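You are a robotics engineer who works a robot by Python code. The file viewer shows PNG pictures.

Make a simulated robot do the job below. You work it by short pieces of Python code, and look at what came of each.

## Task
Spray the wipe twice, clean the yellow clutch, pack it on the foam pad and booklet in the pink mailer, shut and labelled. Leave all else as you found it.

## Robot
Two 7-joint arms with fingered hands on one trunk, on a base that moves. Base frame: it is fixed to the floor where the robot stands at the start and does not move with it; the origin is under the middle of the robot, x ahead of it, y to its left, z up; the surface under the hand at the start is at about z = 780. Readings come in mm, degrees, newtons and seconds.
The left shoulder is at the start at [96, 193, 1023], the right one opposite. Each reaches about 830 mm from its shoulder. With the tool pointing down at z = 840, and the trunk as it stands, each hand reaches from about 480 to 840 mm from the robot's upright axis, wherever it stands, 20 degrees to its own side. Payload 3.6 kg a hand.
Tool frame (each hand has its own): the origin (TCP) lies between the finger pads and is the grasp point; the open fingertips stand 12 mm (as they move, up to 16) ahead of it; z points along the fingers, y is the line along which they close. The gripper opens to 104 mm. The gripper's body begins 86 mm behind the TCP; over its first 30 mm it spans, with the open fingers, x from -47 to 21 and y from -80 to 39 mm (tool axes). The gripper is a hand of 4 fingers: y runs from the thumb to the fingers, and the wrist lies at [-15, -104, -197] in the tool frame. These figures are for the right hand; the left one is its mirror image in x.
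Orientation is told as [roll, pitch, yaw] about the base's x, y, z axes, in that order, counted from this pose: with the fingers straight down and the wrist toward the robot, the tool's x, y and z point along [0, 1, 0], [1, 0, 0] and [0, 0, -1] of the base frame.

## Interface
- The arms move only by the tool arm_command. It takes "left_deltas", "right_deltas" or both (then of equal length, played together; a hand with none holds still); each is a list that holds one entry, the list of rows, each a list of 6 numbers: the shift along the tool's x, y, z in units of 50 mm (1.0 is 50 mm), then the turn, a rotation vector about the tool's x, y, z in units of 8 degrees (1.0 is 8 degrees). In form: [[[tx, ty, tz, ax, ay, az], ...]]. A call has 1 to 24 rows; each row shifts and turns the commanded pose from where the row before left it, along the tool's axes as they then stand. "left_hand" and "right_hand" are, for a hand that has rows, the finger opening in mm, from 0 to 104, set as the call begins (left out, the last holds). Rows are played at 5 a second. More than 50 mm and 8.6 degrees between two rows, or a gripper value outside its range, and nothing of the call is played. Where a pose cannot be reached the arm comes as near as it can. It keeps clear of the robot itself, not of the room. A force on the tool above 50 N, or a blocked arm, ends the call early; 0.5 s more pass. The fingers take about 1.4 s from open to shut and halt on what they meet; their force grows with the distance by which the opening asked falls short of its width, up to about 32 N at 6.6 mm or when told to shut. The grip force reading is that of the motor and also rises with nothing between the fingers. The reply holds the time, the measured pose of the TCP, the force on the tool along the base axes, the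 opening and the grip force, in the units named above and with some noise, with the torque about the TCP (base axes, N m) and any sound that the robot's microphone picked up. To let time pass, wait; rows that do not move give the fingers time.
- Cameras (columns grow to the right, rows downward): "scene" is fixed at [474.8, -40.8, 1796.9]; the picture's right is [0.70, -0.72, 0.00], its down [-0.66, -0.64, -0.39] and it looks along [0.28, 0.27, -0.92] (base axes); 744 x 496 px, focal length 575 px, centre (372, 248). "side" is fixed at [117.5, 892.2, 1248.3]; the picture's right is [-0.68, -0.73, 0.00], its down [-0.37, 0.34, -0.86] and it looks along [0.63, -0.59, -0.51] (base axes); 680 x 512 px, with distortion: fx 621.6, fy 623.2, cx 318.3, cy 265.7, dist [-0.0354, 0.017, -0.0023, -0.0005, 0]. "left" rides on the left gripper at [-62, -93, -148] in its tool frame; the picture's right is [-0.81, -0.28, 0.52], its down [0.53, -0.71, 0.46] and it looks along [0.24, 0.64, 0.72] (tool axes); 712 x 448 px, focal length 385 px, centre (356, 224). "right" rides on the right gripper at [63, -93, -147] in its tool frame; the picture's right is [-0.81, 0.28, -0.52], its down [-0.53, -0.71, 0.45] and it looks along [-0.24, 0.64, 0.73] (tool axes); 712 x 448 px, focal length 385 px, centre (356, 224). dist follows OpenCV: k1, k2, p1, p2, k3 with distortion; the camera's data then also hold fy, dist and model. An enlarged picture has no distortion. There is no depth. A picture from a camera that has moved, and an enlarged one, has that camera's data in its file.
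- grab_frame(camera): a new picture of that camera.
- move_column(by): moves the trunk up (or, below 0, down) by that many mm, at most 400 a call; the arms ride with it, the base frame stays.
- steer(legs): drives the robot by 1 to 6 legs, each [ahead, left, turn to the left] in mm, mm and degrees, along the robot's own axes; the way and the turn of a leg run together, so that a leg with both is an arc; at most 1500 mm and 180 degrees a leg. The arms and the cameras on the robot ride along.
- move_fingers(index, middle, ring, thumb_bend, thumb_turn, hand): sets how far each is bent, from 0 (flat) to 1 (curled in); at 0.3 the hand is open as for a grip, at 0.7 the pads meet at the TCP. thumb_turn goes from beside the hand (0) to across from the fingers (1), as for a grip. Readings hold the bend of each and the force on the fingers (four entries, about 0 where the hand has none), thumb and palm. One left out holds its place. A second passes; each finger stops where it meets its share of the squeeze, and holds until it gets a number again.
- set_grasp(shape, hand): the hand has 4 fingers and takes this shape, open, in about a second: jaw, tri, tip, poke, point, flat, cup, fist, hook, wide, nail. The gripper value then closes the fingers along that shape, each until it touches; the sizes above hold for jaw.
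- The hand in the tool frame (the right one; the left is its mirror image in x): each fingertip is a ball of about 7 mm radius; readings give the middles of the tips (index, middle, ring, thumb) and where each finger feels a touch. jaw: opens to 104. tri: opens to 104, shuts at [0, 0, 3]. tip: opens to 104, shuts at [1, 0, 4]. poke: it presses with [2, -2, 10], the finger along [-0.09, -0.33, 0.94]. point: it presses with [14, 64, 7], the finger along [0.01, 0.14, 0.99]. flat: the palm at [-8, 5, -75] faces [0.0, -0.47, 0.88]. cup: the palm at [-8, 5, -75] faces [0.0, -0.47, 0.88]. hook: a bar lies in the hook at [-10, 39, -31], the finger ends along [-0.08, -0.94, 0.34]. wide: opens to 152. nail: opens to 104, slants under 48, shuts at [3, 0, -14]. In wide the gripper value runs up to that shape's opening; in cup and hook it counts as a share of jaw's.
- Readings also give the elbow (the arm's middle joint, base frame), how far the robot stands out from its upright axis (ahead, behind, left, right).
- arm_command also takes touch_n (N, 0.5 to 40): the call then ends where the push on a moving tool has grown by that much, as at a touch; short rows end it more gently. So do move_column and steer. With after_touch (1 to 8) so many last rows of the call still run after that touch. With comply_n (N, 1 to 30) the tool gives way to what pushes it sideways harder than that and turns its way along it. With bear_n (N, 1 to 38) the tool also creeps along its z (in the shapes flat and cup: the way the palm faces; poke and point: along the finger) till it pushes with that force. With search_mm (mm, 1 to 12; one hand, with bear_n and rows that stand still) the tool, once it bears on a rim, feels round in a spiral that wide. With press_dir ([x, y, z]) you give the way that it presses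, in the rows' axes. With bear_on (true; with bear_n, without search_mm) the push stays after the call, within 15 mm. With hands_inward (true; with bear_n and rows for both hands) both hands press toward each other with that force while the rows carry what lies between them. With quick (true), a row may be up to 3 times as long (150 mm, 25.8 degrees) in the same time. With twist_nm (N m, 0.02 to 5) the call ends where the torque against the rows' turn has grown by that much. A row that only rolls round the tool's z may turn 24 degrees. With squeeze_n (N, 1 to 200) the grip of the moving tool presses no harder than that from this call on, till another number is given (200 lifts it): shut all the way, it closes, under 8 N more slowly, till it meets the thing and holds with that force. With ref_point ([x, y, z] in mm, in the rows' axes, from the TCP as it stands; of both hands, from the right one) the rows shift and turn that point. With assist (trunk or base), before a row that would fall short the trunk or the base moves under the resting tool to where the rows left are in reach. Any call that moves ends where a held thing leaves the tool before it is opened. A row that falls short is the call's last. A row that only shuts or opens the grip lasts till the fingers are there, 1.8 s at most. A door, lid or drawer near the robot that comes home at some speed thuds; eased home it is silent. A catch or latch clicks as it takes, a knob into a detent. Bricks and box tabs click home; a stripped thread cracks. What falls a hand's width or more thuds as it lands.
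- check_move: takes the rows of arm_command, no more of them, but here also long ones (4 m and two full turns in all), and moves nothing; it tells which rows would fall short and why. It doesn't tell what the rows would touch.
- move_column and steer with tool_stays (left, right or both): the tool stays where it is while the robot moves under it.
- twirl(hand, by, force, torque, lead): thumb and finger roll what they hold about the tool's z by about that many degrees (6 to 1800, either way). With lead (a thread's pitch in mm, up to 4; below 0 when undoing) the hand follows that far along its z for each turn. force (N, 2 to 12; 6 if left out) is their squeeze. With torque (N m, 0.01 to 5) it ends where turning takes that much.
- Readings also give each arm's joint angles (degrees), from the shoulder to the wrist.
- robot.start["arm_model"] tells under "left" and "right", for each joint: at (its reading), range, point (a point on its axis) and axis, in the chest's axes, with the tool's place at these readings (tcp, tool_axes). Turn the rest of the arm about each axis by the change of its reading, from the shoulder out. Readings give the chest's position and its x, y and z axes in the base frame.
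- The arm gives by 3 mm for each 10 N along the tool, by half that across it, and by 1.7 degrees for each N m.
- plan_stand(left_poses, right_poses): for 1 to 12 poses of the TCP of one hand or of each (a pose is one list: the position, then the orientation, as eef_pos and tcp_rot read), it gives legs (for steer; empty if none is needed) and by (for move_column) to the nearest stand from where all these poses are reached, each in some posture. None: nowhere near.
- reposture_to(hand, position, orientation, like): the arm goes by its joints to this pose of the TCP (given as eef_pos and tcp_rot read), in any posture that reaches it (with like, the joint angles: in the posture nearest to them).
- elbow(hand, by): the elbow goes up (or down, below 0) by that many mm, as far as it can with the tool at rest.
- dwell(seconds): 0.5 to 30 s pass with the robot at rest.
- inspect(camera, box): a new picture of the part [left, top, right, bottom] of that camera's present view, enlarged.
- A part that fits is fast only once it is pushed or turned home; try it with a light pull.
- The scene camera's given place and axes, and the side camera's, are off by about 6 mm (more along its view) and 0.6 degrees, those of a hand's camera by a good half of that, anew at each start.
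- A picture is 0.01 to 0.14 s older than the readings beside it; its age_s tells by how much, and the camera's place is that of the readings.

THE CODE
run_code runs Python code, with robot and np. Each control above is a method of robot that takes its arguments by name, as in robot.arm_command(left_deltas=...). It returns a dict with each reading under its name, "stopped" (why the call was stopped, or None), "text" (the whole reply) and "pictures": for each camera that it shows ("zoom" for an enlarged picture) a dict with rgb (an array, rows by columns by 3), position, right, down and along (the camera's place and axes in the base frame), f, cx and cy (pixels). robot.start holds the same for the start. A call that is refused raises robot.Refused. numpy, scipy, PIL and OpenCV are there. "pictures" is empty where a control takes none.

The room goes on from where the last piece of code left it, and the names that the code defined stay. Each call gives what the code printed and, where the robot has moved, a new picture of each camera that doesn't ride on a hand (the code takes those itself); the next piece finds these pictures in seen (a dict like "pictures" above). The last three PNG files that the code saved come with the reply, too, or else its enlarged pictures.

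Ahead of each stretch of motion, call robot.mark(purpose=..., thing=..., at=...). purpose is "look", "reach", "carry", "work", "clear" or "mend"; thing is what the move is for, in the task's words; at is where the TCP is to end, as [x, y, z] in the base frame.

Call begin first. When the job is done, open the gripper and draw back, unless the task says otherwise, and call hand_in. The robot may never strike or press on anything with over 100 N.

Request:
begin()

```text
The code runs in /workdir/runs/start0.
time: 0.0
left_eef_pos: [337.2, 450.9, 944.1]
left_tcp_rot: [0.0, 0.0, -0.1]
left_wrist_force: [-0.1, -0.2, 0.0]
left_moment: [-0.01, -0.01, 0.04]
left_gripper_width: 103.6
left_grasp_force: 0.1
left_shape: jaw
left_bend: [0.3, 0.3, 0.3, 0.3, 0.97]
left_finger forces: [0.0, 0.0, 0.0, 0.1, 0.0, 0.0]
left_fingertips: [[-6.0, 57.9, 4.0], [10.8, 58.9, 3.8], [28.1, 60.0, 0.4], [0.1, -59.3, 2.4]]
left_joint angles: [-5.1, 64.5, 85.5, 125.4, 89.3, -97.3, 10.1]
left_elbow: [27.2, 488.1, 941.7]
right_eef_pos: [441.5, 65.0, 943.3]
right_tcp_rot: [0.0, -0.2, 0.0]
right_wrist_force: [-0.3, 0.0, 0.8]
right_moment: [0.0, 0.0, 0.0]
right_gripper_width: 103.8
right_grasp_force: 0.1
right_shape: jaw
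right_bend: [0.3, 0.3, 0.3, 0.3, 0.97]
right_finger forces: [0.0, 0.0, 0.0, 0.0, 0.0, 0.0]
right_fingertips: [[5.5, 57.7, 2.6], [-10.6, 59.0, 3.5], [-28.1, 58.8, -0.1], [-0.1, -59.0, 2.1]]
right_joint angles: [131.2, 9.4, -70.6, 117.2, -114.9, 114.7, -83.4]
right_elbow: [403.8, -217.0, 1055.7]
trunk travel left (down, up): [-250.0, 286.0]
robot x, y, heading: [0.6, -0.9, -0.1]
stands out: [518.0, 292.0, 557.0, 286.0]
chest position: [79.9, -0.2, 1034.1]
chest axes: [[0.8012, 0.0, -0.5984], [0.0, 1.0, 0.0], [0.5984, 0.0, 0.8012]]
at 0 s; pictures: scene, side
```

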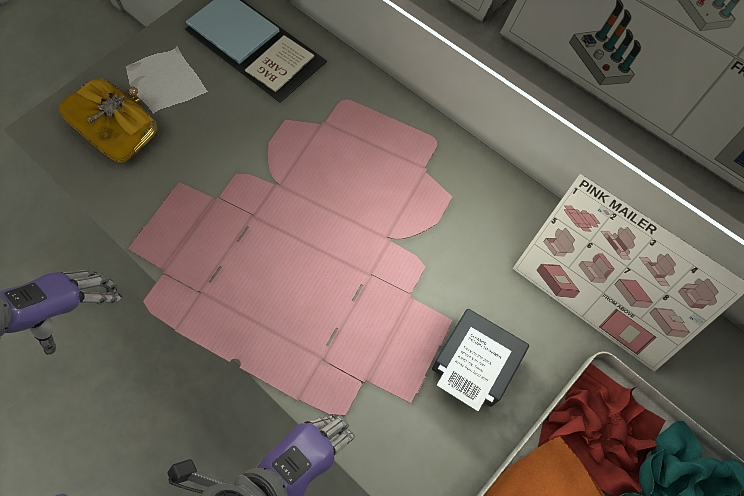

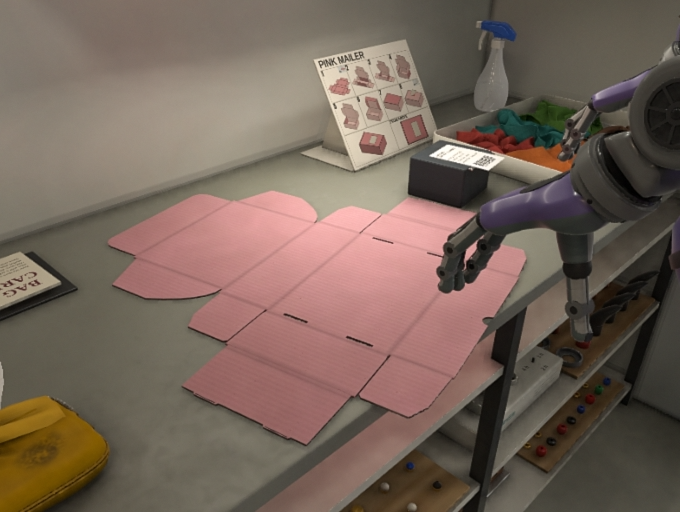

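```python
import numpy as np, cv2
from PIL import Image
print(robot.start.keys())
def save(p,name): Image.fromarray(np.asarray(p['rgb']).astype(np.uint8)).save(name)
r=robot.inspect(camera='scene',box=[505,165,744,380]); save(r['pictures']['zoom'],'a.png')
print({k:v for k,v in r['pictures']['zoom'].items() if k!='rgb'}, r['pictures']['zoom']['rgb'].shape)
r=robot.inspect(camera='side',box=[305,30,445,175]); save(r['pictures']['zoom'],'b.png')
r=robot.inspect(camera='scene',box=[40,0,340,180]); save(r['pictures']['zoom'],'c.png')
print(robot.start['arm_model'])
```

```text
dict_keys(['stopped', 'text', 'time', 'left_eef_pos', 'left_tcp_rot', 'left_wrist_force', 'left_moment', 'left_gripper_width', 'left_grasp_force', 'left_shape', 'left_bend', 'left_finger forces', 'left_fingertips', 'left_joint angles', 'left_elbow', 'right_eef_pos', 'right_tcp_rot', 'right_wrist_force', 'right_moment', 'right_gripper_width', 'right_grasp_force', 'right_shape', 'right_bend', 'right_finger forces', 'right_fingertips', 'right_joint angles', 'right_elbow', 'trunk travel left (down, up)', 'robot x, y, heading', 'stands out', 'chest position', 'chest axes', 'pictures', 'arm_model'])
{'position': array([ 474.8,  -40.8, 1796.9]), 'right': array([ 0.6955, -0.7185,  0.    ]), 'down': array([-0.6608, -0.6397, -0.3926]), 'along': array([ 0.2821,  0.273 , -0.9197]), 'f': 1327.3, 'cx': -114.2, 'cy': 191.5, 'age_s': 0.053} (496, 744, 3)
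{'left': {'at': [-5.14, 64.51, 85.49, 125.39, 89.32, -97.27, 10.05], 'range': [[-66.0, 170.0], [-23.0, 147.0], [-147.0, 147.0], [2.0, 144.0], [-164.0, 164.0], [-115.0, 115.0], [-172.0, 172.0]], 'point': [[20.0, 124.6, 0.0], [20.0, 192.6, 0.0], [16.4, 277.1, -40.1], [12.6, 486.8, -107.8], [28.4, 499.5, -13.3], [58.1, 465.6, 177.3], [110.9, 465.6, 161.9]], 'axis': [[0.0, -1.0, 0.0], [0.996, 0.0, -0.0896], [0.0386, -0.9027, 0.4286], [0.9865, -0.0338, -0.16], [-0.1519, 0.1732, -0.9731], [-0.0489, -0.9846, -0.1676], [-0.96, 0.0001, 0.2798]], 'slides': [False, False, False, False, False, False, False], 'tcp': [259.8, 450.6, 81.8], 'tool_axes': [[0.0001, 1.0, 0.0], [0.8013, -0.0001, 0.5983], [0.5983, -0.0001, -0.8013]]}, 'right': {'at': [131.18, 9.41, -70.57, 117.21, -114.95, 114.73, -83.38], 'range': [[-66.0, 170.0], [-23.0, 147.0], [-147.0, 147.0], [2.0, 144.0], [-164.0, 164.0], [-115.0, 115.0], [-172.0, 172.0]], 'point': [[20.0, -124.6, 0.0], [20.0, -192.6, 0.0], [89.5, -207.9, 60.8], [248.7, -216.5, 212.9], [226.8, -125.2, 235.9], [142.4, 51.5, 239.1], [195.2, 51.5, 223.7]], 'axis': [[0.0, -1.0, 0.0], [0.6584, 0.0, -0.7526], [0.7425, -0.1635, 0.6496], [-0.6619, -0.3282, 0.674], [-0.4311, 0.9022, 0.0159], [-0.2769, -0.1154, -0.9539], [0.9604, 0.0001, -0.2788]], 'slides': [False, False, False, False, False, False, False], 'tcp': [344.2, 66.5, 143.7], 'tool_axes': [[-0.0001, 1.0, -0.0002], [0.8006, 0.0002, 0.5992], [0.5992, -0.0001, -0.8006]]}}
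at 0 s; pictures: a.png, b.png, c.png
```

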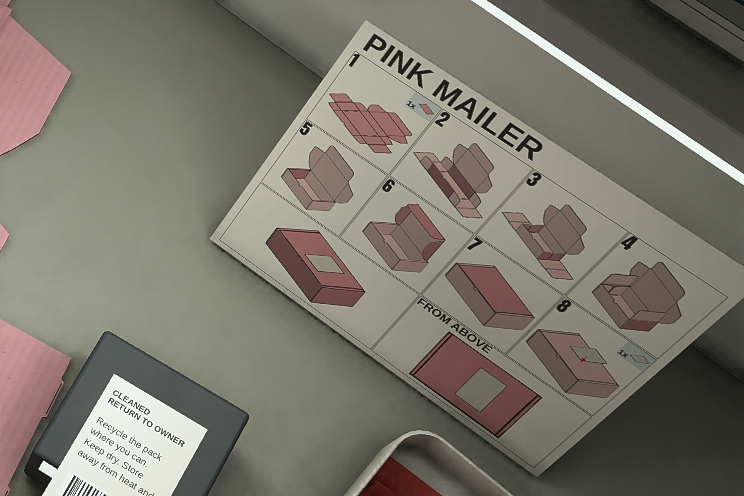

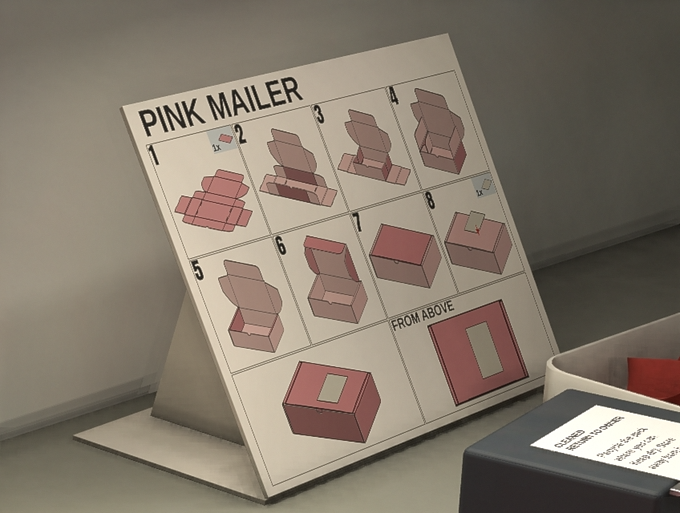

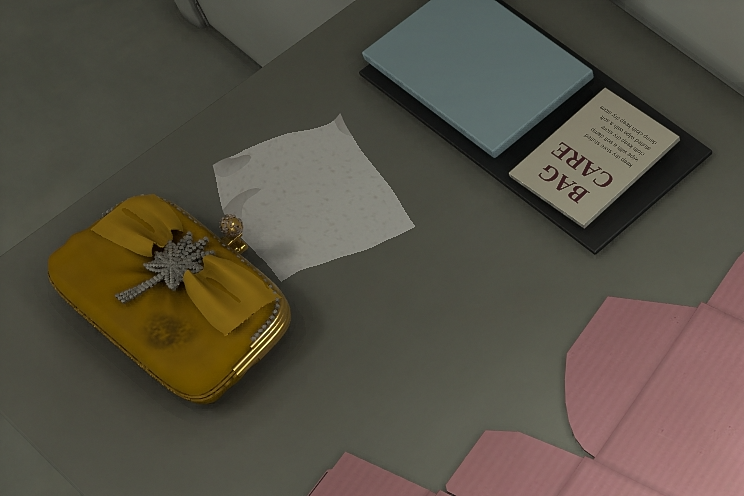

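```python
def zoom(cam,box,name=None):
    r=robot.inspect(camera=cam,box=box); p=r['pictures']['zoom']
    if name: save(p,name)
    return p
zoom('side',[322,55,382,110],'a.png')
zoom('side',[365,45,430,105],'b.png')
zoom('side',[335,90,435,165],'c.png')
```

```text
at 0 s; pictures: a.png, b.png, c.png
```

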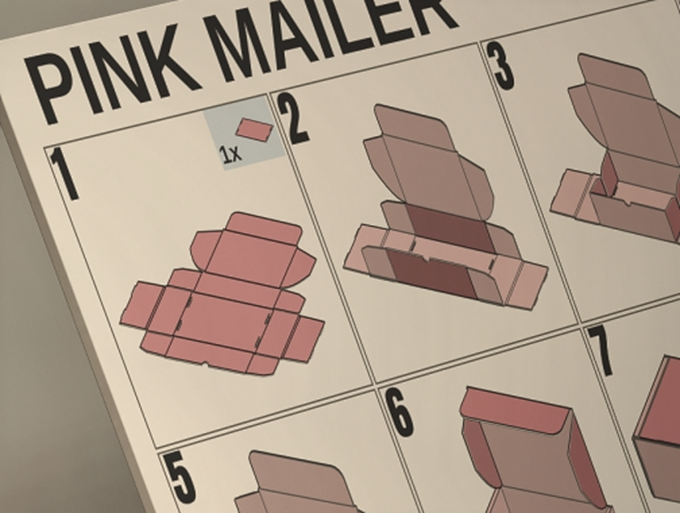

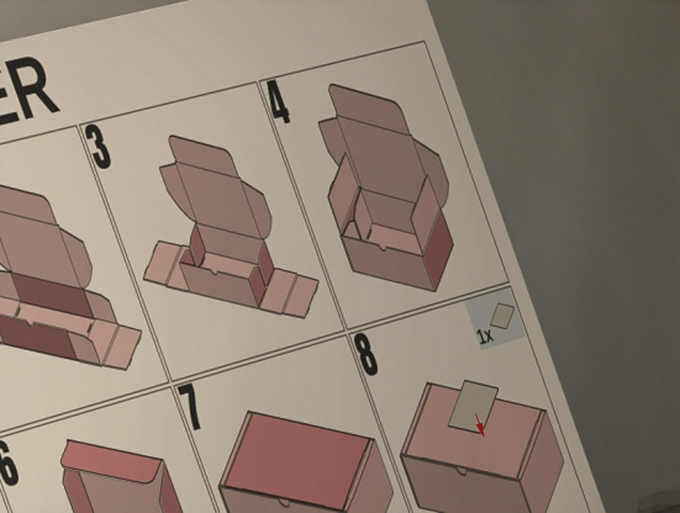

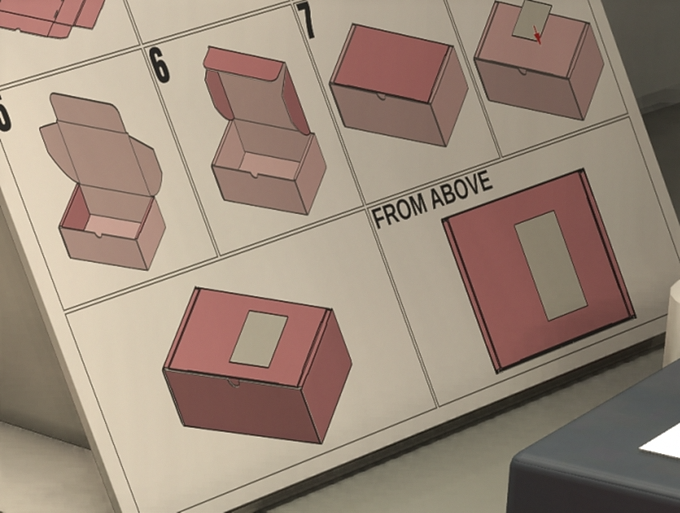

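```python
zoom('scene',[540,190,660,275],'a.png')
zoom('scene',[620,240,735,330],'b.png')
zoom('scene',[520,240,680,365],'c.png')
```

```text
at 0 s; pictures: a.png, b.png, c.png
```

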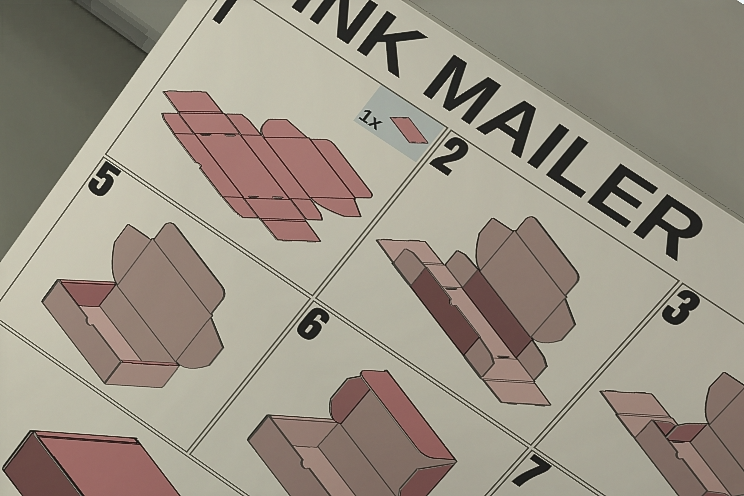

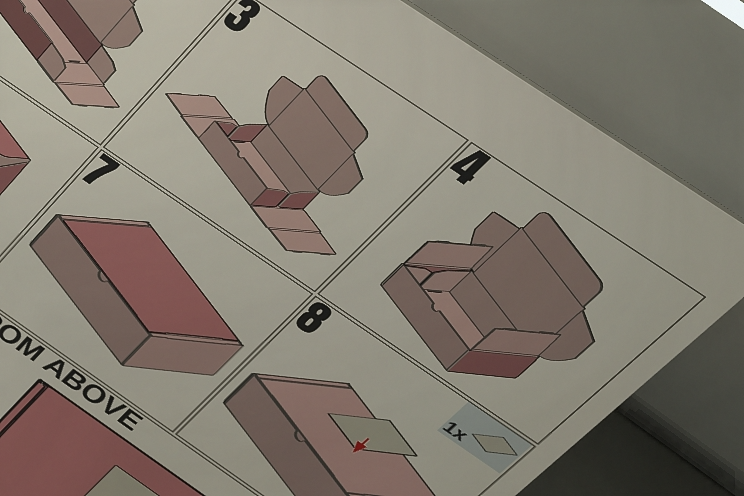

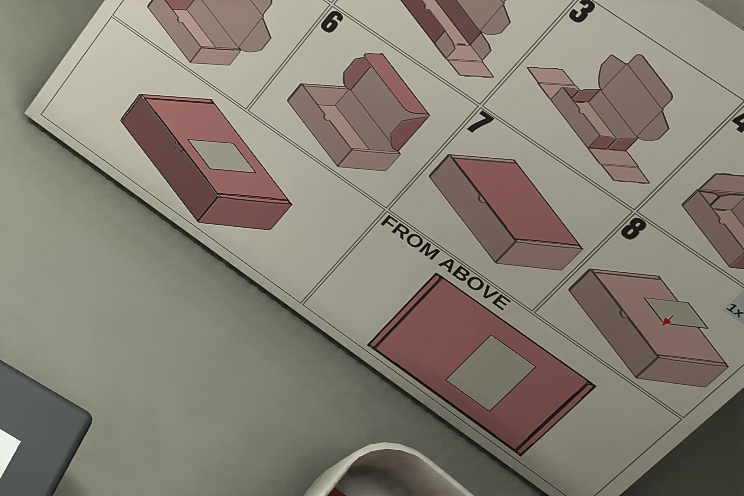

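```python
from scipy.spatial.transform import Rotation as Rot
def ray(p,u,v):
    f=p['f']; fy=p.get('fy',f)
    x=(u-p['cx'])/f; y=(v-p['cy'])/fy
    if p.get('dist') is not None:
        K=np.array([[f,0,p['cx']],[0,fy,p['cy']],[0,0,1]])
        x,y=cv2.undistortPoints(np.array([[[u,v]]],float),K,np.array(p['dist'],float))[0,0]
    d=np.array(p['right'])*x+np.array(p['down'])*y+np.array(p['along'])
    return np.array(p['position'],float),d/np.linalg.norm(d)
def onz(p,u,v,z=780):
    o,d=ray(p,u,v); return o+d*(z-o[2])/d[2]
def proj(p,P):
    P=np.asarray(P,float); q=P-np.array(p['position'])
    X=q@np.array(p['right']);Y=q@np.array(p['down']);Z=q@np.array(p['along'])
    x=X/Z;y=Y/Z
    if p.get('dist') is not None:
        k1,k2,p1,p2,k3=p['dist']; r2=x*x+y*y; c=1+k1*r2+k2*r2**2+k3*r2**3
        x,y=x*c+2*p1*x*y+p2*(r2+2*x*x), y*c+p1*(r2+2*y*y)+2*p2*x*y
    return np.stack([p['cx']+p['f']*x,p['cy']+p.get('fy',p['f'])*y],-1)
def tri(*obs):
    A=np.zeros((3,3));b=np.zeros(3);rs=[]
    for p,u,v in obs:
        o,d=ray(p,u,v);M=np.eye(3)-np.outer(d,d);A+=M;b+=M@o;rs.append((o,M))
    X=np.linalg.solve(A,b)
    return X,[round(float(np.linalg.norm(M@(X-o))),1) for o,M in rs]
def ortho(p,x0,x1,y0,y1,z=780,s=1.0,name=None,grid=50,gain=1.0):
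    # image: up = +x, left = +y
    xs=np.arange(x1,x0,-1/s); ys=np.arange(y1,y0,-1/s)
    X,Y=np.meshgrid(xs,ys,indexing='ij')
    uv=proj(p,np.stack([X,Y,np.full_like(X,z)],-1)).astype(np.float32)
    im=cv2.remap(np.ascontiguousarray(p['rgb']).astype(np.uint8),uv[...,0],uv[...,1],cv2.INTER_CUBIC)
    im=np.clip(im.astype(float)*gain,0,255).astype(np.uint8)
    if grid:
        ov=im.copy()
        for x in np.arange(np.ceil(x0/grid)*grid,x1,grid):
            r=int(round((x1-x)*s)); cv2.line(ov,(0,r),(im.shape[1],r),(0,255,255),1)
        for y in np.arange(np.ceil(y0/grid)*grid,y1,grid):
            c=int(round((y1-y)*s)); cv2.line(ov,(c,0),(c,im.shape[0]),(0,255,255),1)
        im=cv2.addWeighted(ov,0.25,im,0.75,0)
        for x in np.arange(np.ceil(x0/grid)*grid,x1,grid):
            cv2.putText(im,str(int(x)),(2,int((x1-x)*s)-2),0,0.35,(255,255,0),1)
        for y in np.arange(np.ceil(y0/grid)*grid,y1,grid):
            cv2.putText(im,str(int(y)),(int((y1-y)*s)+2,10),0,0.35,(255,255,0),1)
    if name: Image.fromarray(im).save(name)
    return im
S0=robot.start['pictures']['scene']; D0=robot.start['pictures']['side']
print({k:v for k,v in D0.items() if k!='rgb'})
ortho(S0,350,1150,-350,1000,s=1.0,name='a.png',gain=1.3)
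L0=robot.grab_frame(camera='left')['pictures']['left']; save(L0,'b.png')
R0=robot.grab_frame(camera='right')['pictures']['right']; save(R0,'c.png')
```

```text
{'position': array([ 117.5,  892.2, 1248.3]), 'right': array([-0.6803, -0.733 ,  0.    ]), 'down': array([-0.3703,  0.3436, -0.863 ]), 'along': array([ 0.6326, -0.5871, -0.5052]), 'f': 621.6, 'cx': 318.3, 'cy': 265.7, 'fy': 623.2, 'dist': array([-0.0354,  0.017 , -0.0023, -0.0005,  0.    ]), 'model': 'radial', 'age_s': 0.102}
at 0 s; pictures: a.png, b.png, c.png
```

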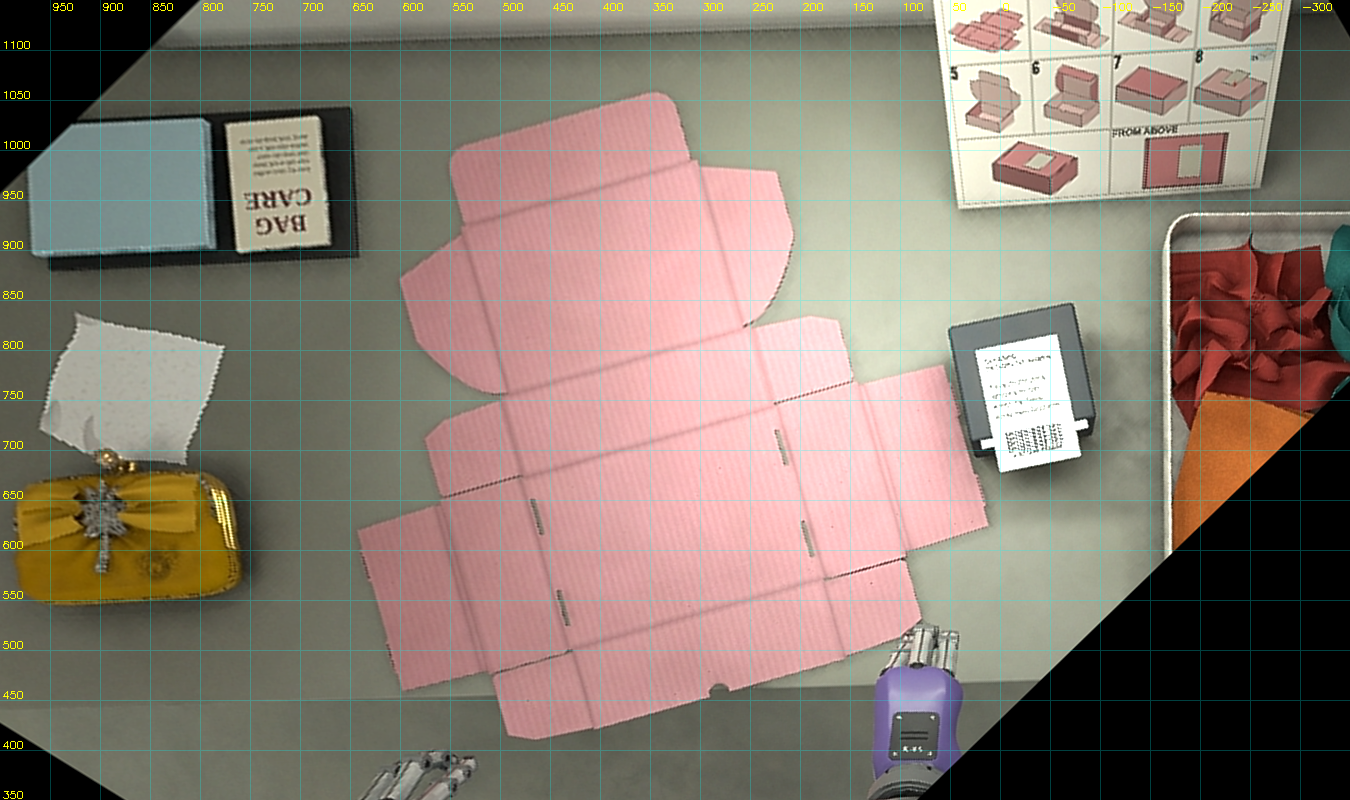

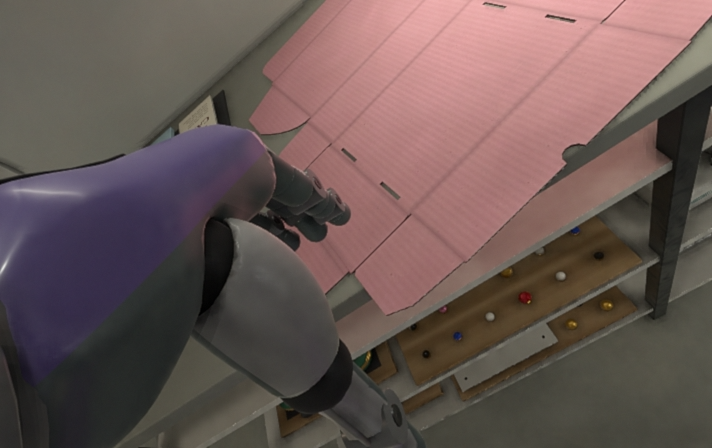

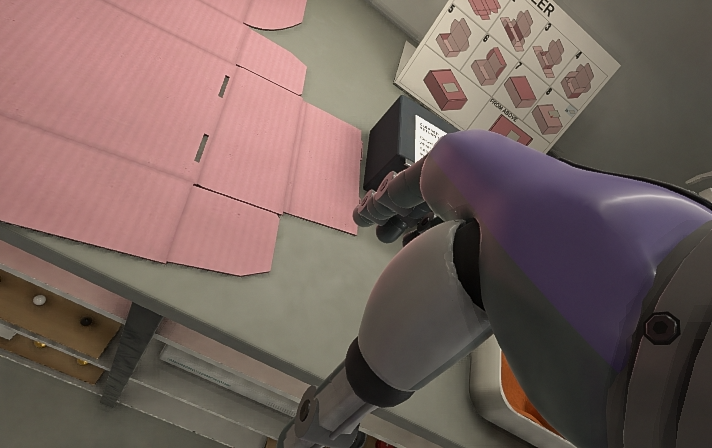

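```python
Zb=zoom('side',[440,10,560,130],'a.png')
Zp=zoom('side',[395,125,515,215],'b.png')
Zc=zoom('scene',[50,35,220,170],'c.png')
for uv in [(490,110),(475,105),(507,105)]: print(onz(D0,*uv))
```

```text
[ 986.96435315 -527.70907249  780.        ]
[1040.56169049 -537.37560264  780.        ]
[ 982.47212926 -601.48793596  780.        ]
at 0 s; pictures: a.png, b.png, c.png
```

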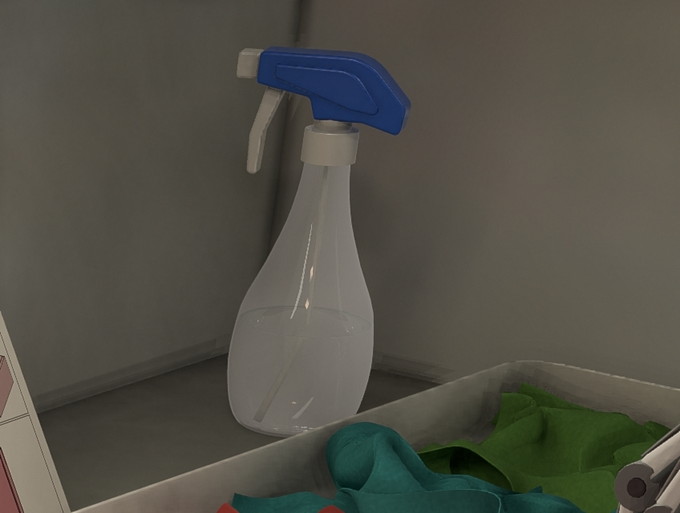

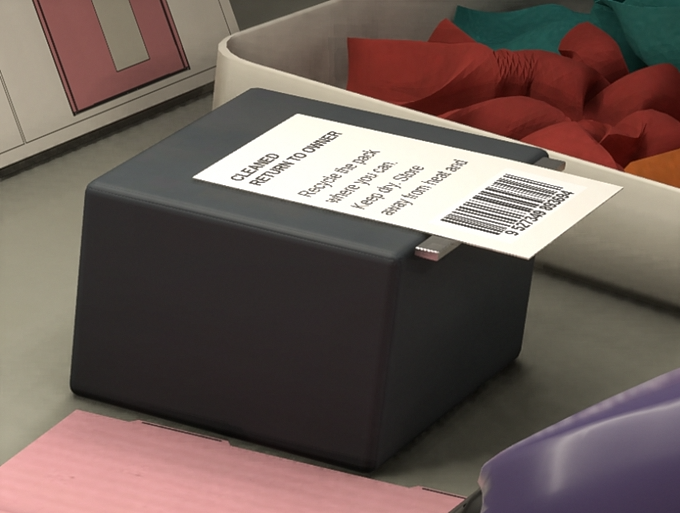

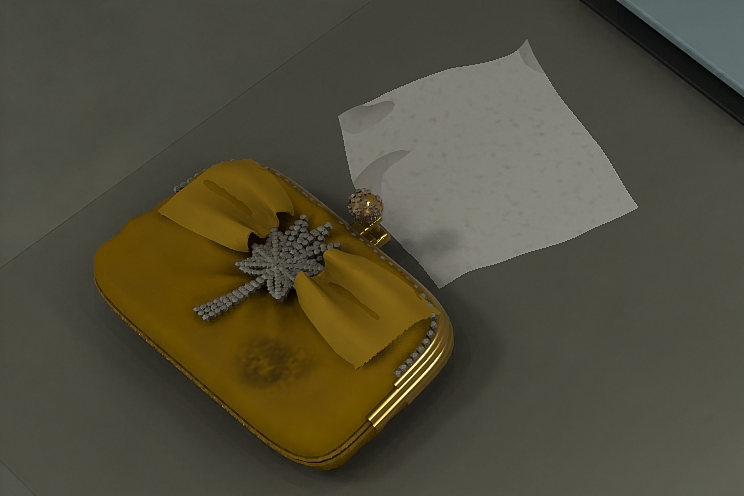

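```python
Z1=zoom('side',[170,300,350,450],'a.png')
Z2=zoom('side',[95,180,275,315],'b.png')
Z3=zoom('side',[340,290,520,425],'c.png')
```

```text
at 0 s; pictures: a.png, b.png, c.png
```

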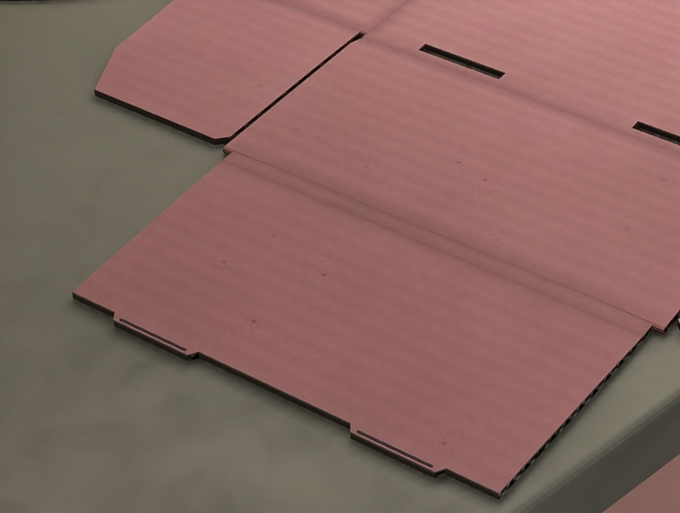

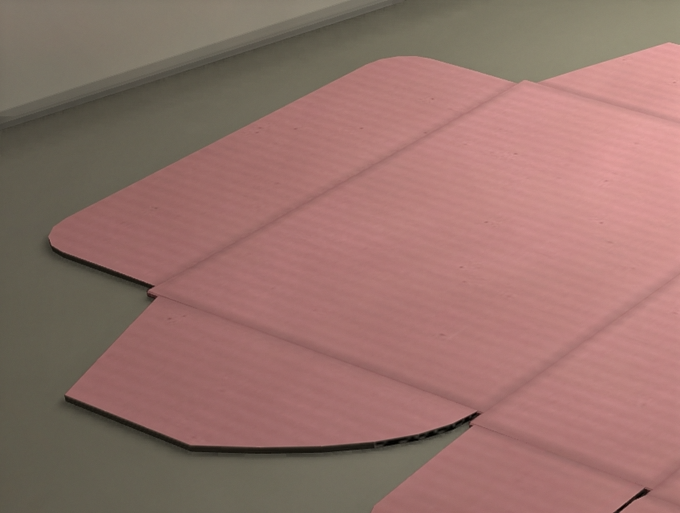

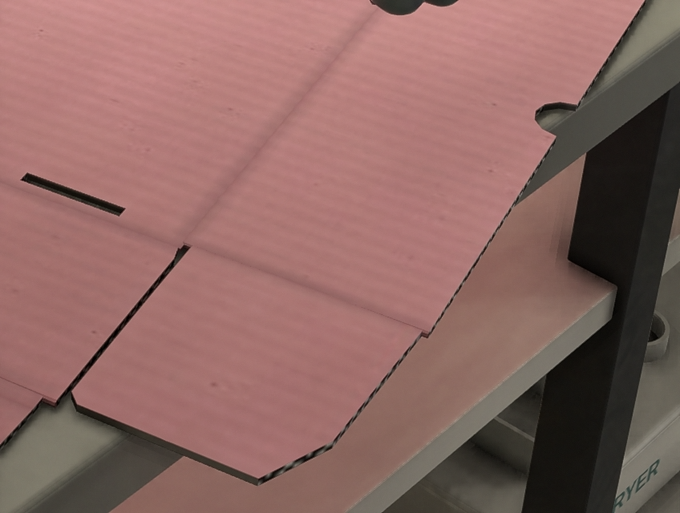

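```python
for n,uv in dict(backwall1=(40,412),backwall2=(228,350),side1=(375,366),side2=(435,383),botfront=(295,437),botL=(232,405),botR=(358,412)).items(): print(n,onz(Zb,*uv).round())
Zr=zoom('side',[520,60,680,330],'a.png')
Zs=zoom('side',[465,12,530,77],'b.png')
p=zoom('right',[560,0,712,200],'c.png')
print(proj(R0,[1000,-560,900]), proj(L0,[1000,-560,900]),proj(S0,[1000,-560,780]))
```

```text
backwall1 [1115. -439.  780.]
backwall2 [1121. -650.  780.]
side1 [1032. -687.  780.]
side2 [ 982. -680.  780.]
botfront [ 976. -511.  780.]
botL [1042. -541.  780.]
botR [ 980. -586.  780.]
[694.37976998 219.1735776 ] [ 995.61294673 -703.6874627 ] [823.07195673 482.79427002]
at 0 s; pictures: a.png, b.png, c.png
```

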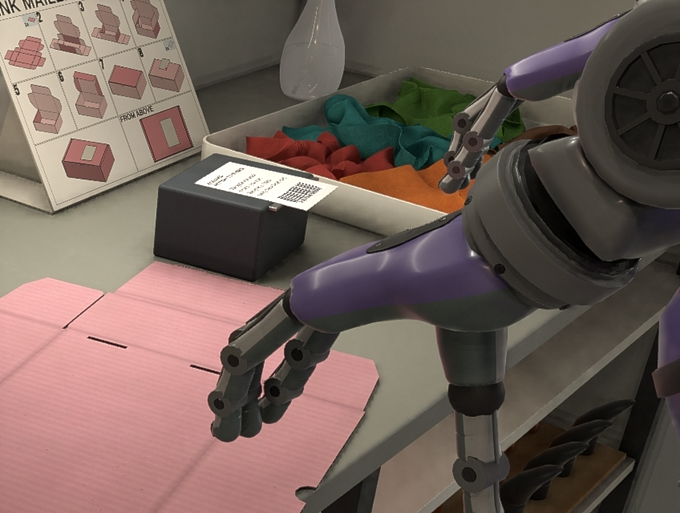

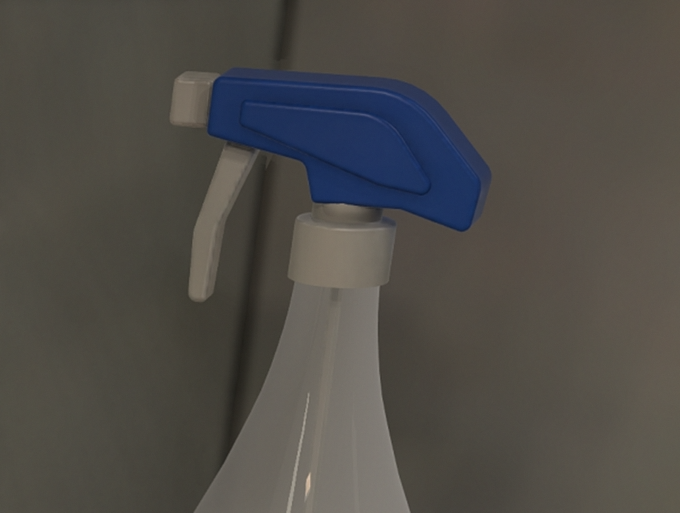

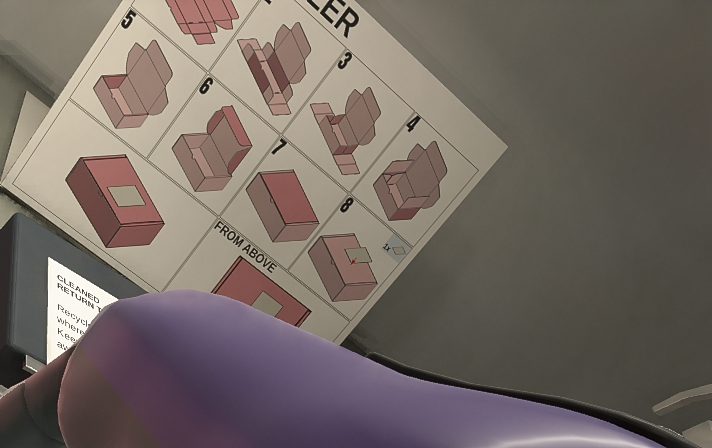

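```python
Zt=zoom('right',[662,150,712,210],'a.png')
Zh=zoom('side',[420,170,680,370],'b.png')
im=np.asarray(Zt['rgb']).astype(float); Image.fromarray(np.clip(im*1.8,0,255).astype(np.uint8)).save('a.png')
print(robot.check_move(right_deltas=[[[0,0,0,0,0,0]]]))
```

```text
{'stopped': None, 'text': 'every row is in reach\nright fingertips at the last pose, as now bent (base frame): [[500.0, 73.0, 941.0], [501.0, 56.0, 940.0], [501.0, 39.0, 944.0], [383.0, 66.0, 942.0]]', 'every row is in reach': '', 'right fingertips at the last pose, as now bent (base frame)': [[500.0, 73.0, 941.0], [501.0, 56.0, 940.0], [501.0, 39.0, 944.0], [383.0, 66.0, 942.0]], 'pictures': {}}
at 0 s; pictures: scene, side, b.png, a.png
```

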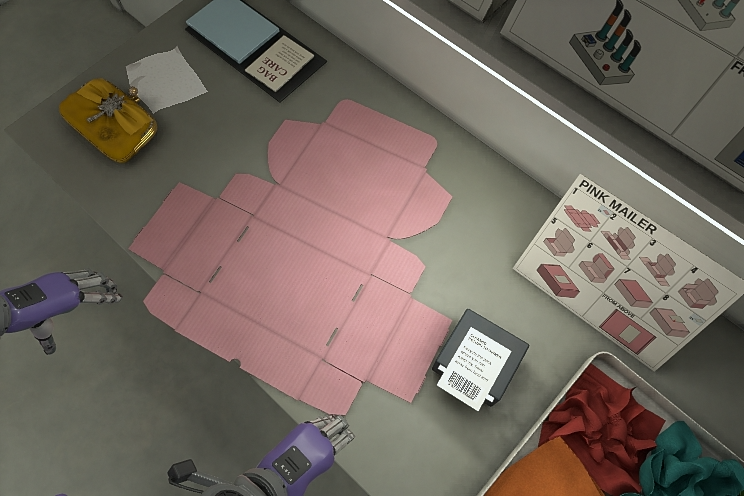

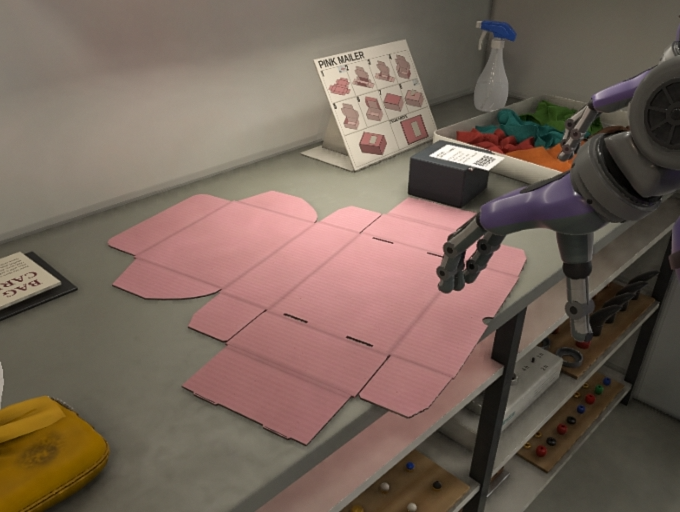

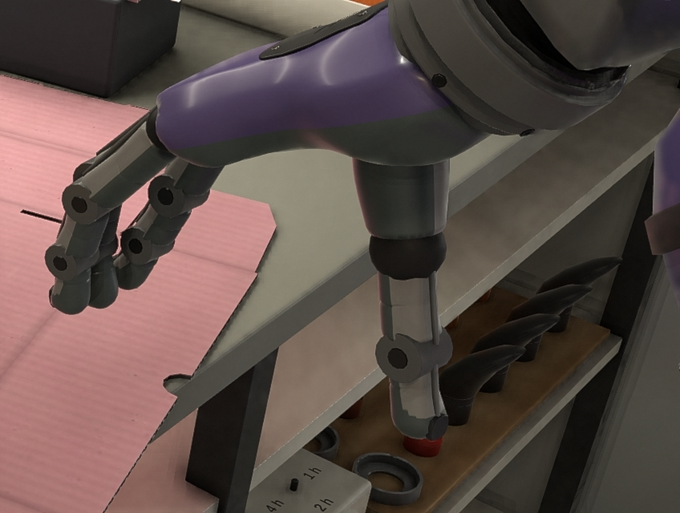

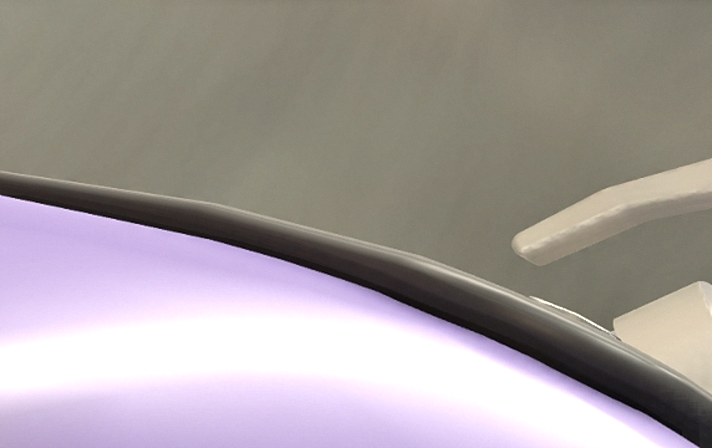

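```python
from scipy.optimize import least_squares
from scipy.spatial import cKDTree
def rays(p,uv):
    uv=np.asarray(uv,float).reshape(-1,2)
    f=p['f']; fy=p.get('fy',f)
    if p.get('dist') is not None:
        K=np.array([[f,0,p['cx']],[0,fy,p['cy']],[0,0,1]])
        xy=cv2.undistortPoints(uv[:,None,:],K,np.array(p['dist'],float))[:,0]
    else: xy=np.stack([(uv[:,0]-p['cx'])/f,(uv[:,1]-p['cy'])/fy],1)
    return np.c_[xy,np.ones(len(xy))]
def cam_R(p):
    M=np.stack([p['right'],p['down'],p['along']],1).astype(float); U,_,V=np.linalg.svd(M); return U@V
def corr(p,c):
    # c: translation (cam axes, mm), rotation (cam axes, deg)
    Rm=cam_R(p); q=dict(p); q['position']=np.array(p['position'],float)+Rm@np.array(c[:3])
    R2=Rm@Rot.from_rotvec(np.radians(c[3:6])).as_matrix()
    q['right'],q['down'],q['along']=R2.T; return q
def back(p,xyz,z):
    d=xyz@cam_R(p).T; o=np.array(p['position'],float); return o+d*((z-o[2])/d[:,2])[:,None]
def pinkedge(p,up=4):
    im=cv2.resize(np.asarray(p['rgb']).astype(np.float32),None,fx=up,fy=up,interpolation=cv2.INTER_CUBIC)
    s=im[...,0]-im[...,1]; 
    m=((s>0.16*im[...,0])&(im[...,0]>70)&(im[...,2]>0.85*im[...,1])&(im[...,2]<1.2*im[...,1])).astype(np.uint8)
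    m=cv2.morphologyEx(m,cv2.MORPH_OPEN,np.ones((5,5),np.uint8))
    n,lab,st,_=cv2.connectedComponentsWithStats(m); k=1+np.argmax(st[1:,4]); m=(lab==k).astype(np.uint8)
    cs,_=cv2.findContours(m,cv2.RETR_LIST,cv2.CHAIN_APPROX_NONE)
    pts=np.concatenate([c[:,0,:] for c in cs if len(c)>40]).astype(float)
    h,w=m.shape; ok=(pts[:,0]>4)&(pts[:,1]>4)&(pts[:,0]<w-5)&(pts[:,1]<h-5)
    return (pts[ok]+0.5)/up-0.5
ZS=zoom('scene',[120,90,470,420])
ZD=zoom('side',[100,180,540,450])
cams0={'scene':ZS,'side':ZD,'left':L0,'right':R0}
E={k:rays(p,pinkedge(p)) for k,p in cams0.items()}
img=np.zeros((750,750,3),np.uint8)
def draw(cs,name):
    img=np.zeros((1100,1100,3),np.uint8)
    for (k,p),col in zip(cams0.items(),[(255,255,255),(255,80,80),(80,255,80),(80,160,255)]):
        P=back(corr(p,cs[k]),E[k],783)
        for x,y,_ in P:
            r=int((1090-x)*1.55);c=int((680-y)*1.55)
            if 0<=r<1100 and 0<=c<1100: img[r,c]=col
    Image.fromarray(img).save(name)
draw({k:np.zeros(6) for k in cams0},'a.png')
```

```text
at 0 s; pictures: a.png
```

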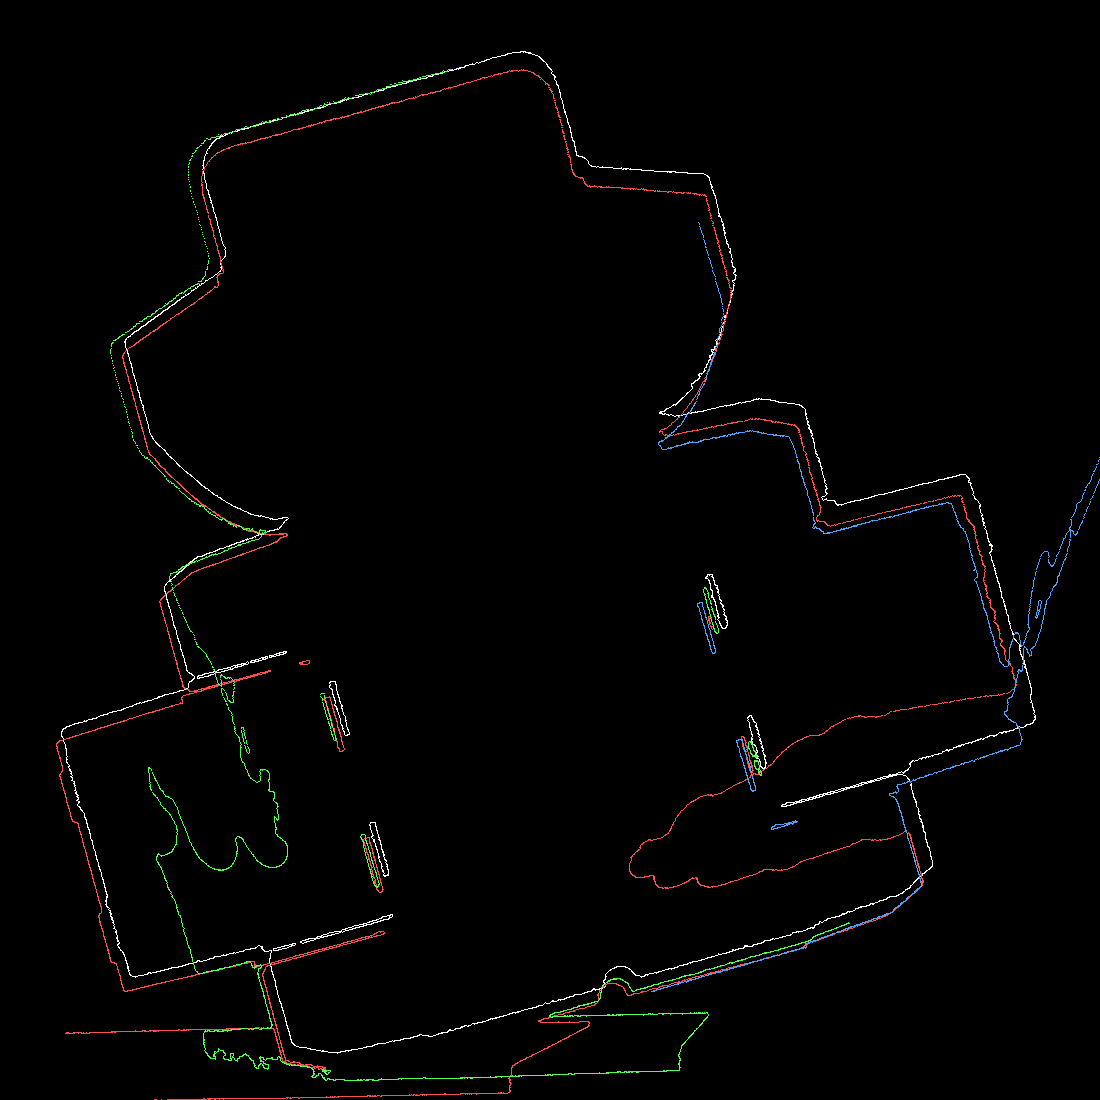

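```python
R00=np.array([[0,1,0],[1,0,0],[0,0,-1]],float).T
def Rrpy(rpy): return Rot.from_euler('xyz',rpy,degrees=True).as_matrix()@R00
def rpyR(Rm): return Rot.from_matrix(Rm@R00.T).as_euler('xyz',degrees=True)
ST=dict(robot.start)
def pose(h,s=None):
    s=s or ST; return np.array(s[h+'_eef_pos'],float),Rrpy(s[h+'_tcp_rot'])
def tips(h,s=None):
    s=s or ST; p,Rm=pose(h,s); return p+np.array(s[h+'_fingertips'])@Rm.T
def mark(p,pts,name,r=7,gain=1.0,col=(0,255,0)):
    im=np.clip(np.asarray(p['rgb']).astype(float)*gain,0,255).astype(np.uint8).copy()
    for P in np.asarray(pts,float).reshape(-1,3):
        uv=proj(p,P); dz=(P-p['position'])@p['along']
        if dz>0 and abs(uv).max()<5000: cv2.circle(im,(int(round(uv[0]*8)),int(round(uv[1]*8))),max(8,int(8*r*p['f']/dz)),col,1,cv2.LINE_AA,3)
    if name: Image.fromarray(im).save(name)
    return im
Za=zoom('scene',[10,260,140,360]); Zb2=zoom('scene',[270,390,390,470]); Zc2=zoom('side',[425,130,620,360])
T=np.r_[tips('left'),tips('right')]
mark(Za,T,'a.png',gain=1.5);mark(Zb2,T,'b.png',gain=1.3);mark(Zh,T,'c.png',gain=1.4)
print(T.round(1)); print(proj(Za,T[:4]).round(),proj(Zb2,T[4:]).round(),proj(Zh,T[:4]).round())
```

```text
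[[395.1 444.8 940.1]
 [396.1 461.6 940.3]
 [397.2 478.9 943.7]
 [277.9 451.1 941.7]
 [499.2  70.5 940.9]
 [500.5  54.4 940. ]
 [500.3  36.9 943.6]
 [382.5  64.9 941. ]]
[[560. 190.]
 [531. 152.]
 [497. 110.]
 [228. 439.]] [[360. 196.]
 [413. 242.]
 [465. 297.]
 [ -0. 607.]] [[115. 269.]
 [ 85. 284.]
 [ 55. 292.]
 [402. 408.]]
at 0 s; pictures: a.png, b.png, c.png
```

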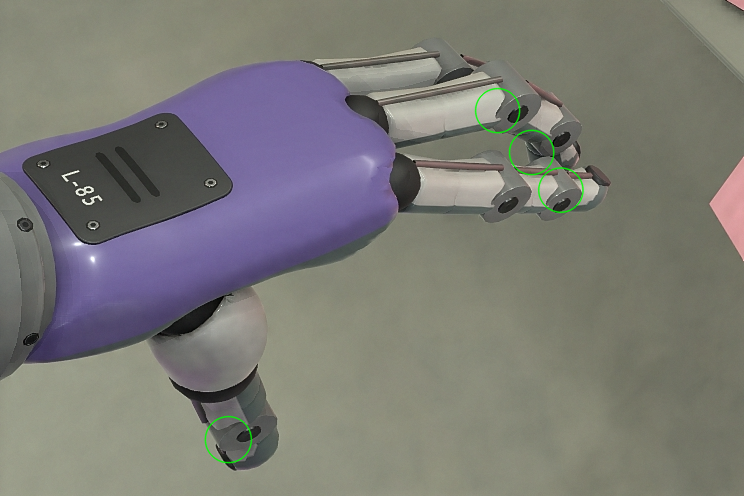

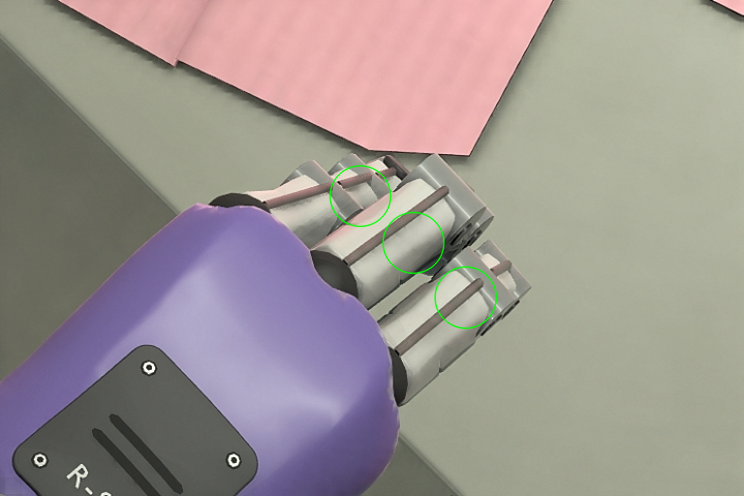

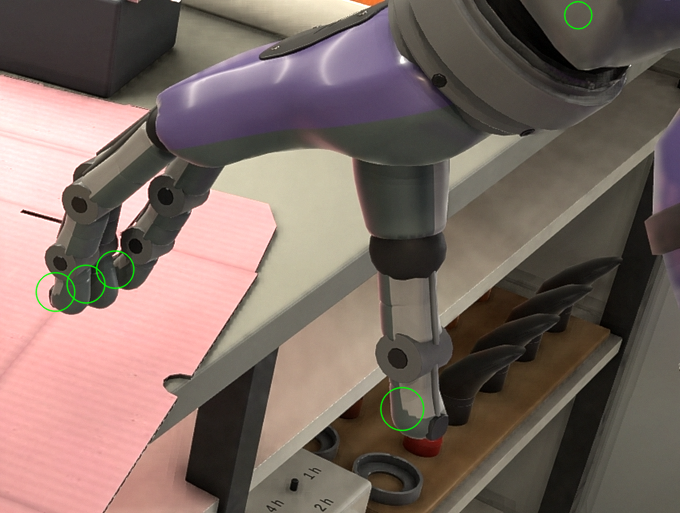

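```python
anch=[('scene',Za,T[0],(585,192)),('scene',Za,T[3],(254,446)),('side',Zh,T[2],(70,295)),('side',Zh,T[1],(100,289)),('side',Zh,T[0],(131,271)),('side',Zh,T[3],(415,415))]
keys=['scene','side','left','right']
sig={'scene':[4,4,7,.4,.4,.4],'side':[4,4,7,.4,.4,.4],'left':[2,2,3,.3,.3,.3],'right':[2,2,3,.3,.3,.3]}
def unpack(x): return {k:x[6*i:6*i+6] for i,k in enumerate(keys)}, 783+x[24]
Es={k:E[k][::(1 if k=='scene' else 12)] for k in keys}
x=np.zeros(25)
for it,th in enumerate([20,15,12,8,6,4,3,2.5,2,2,2]):
    cs,z=unpack(x)
    Ps=back(corr(cams0['scene'],cs['scene']),Es['scene'],z)[:,:2]; tr=cKDTree(Ps)
    tg=np.roll(Ps,-12,0)-np.roll(Ps,12,0); tg/=np.linalg.norm(tg,axis=1)[:,None]+1e-9; nr=np.c_[-tg[:,1],tg[:,0]]
    M={}
    for k in keys[1:]:
        P=back(corr(cams0[k],cs[k]),Es[k],z)[:,:2]; d,i=tr.query(P); ok=d<th; M[k]=(np.where(ok)[0],i[ok])
    def res(x):
        cs,z=unpack(x); out=[]
        Ps=back(corr(cams0['scene'],cs['scene']),Es['scene'],z)[:,:2]
        for k in keys[1:]:
            a,b=M[k]; P=back(corr(cams0[k],cs[k]),Es[k][a],z)[:,:2]
            out.append(((P-Ps[b])*nr[b]).sum(1)/3.0)
        for k,p,P,uv in anch:
            q=corr(p,cs[k]); out.append((proj(q,P)-uv)*((P-q['position'])@q['along'])/q['f']/1.2)
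        for k in keys: out.append(cs[k]/np.array(sig[k]))
        out.append([x[24]/3])
        return np.concatenate(out)
    x=least_squares(res,x,loss='soft_l1').x
CC,z=unpack(x); print({k:v.round(2) for k,v in CC.items()},z)
draw(CC,'a.png')
def C(p,k): return corr(p,CC[k])
for k,p,P,uv in anch: print(k,(proj(C(p,k),P)-uv).round(1))
```

```text
{'scene': array([-4.12, -0.68,  0.33,  0.02, -0.22, -0.01]), 'side': array([-2.64, -0.11, -0.41,  0.05, -0.26, -0.29]), 'left': array([-0.65, -1.07, 10.27,  0.21, -0.02,  0.22]), 'right': array([ 1.93, -3.03,  1.84,  0.35,  0.34,  0.33])} 782.8111536099806
scene [0.8 0.4]
scene [ 0.8 -4.6]
side [-0.6 -0.1]
side [-0.2 -1.9]
side [-1.9  1.8]
side [ 2.1 -1.1]
at 0 s; pictures: a.png
```

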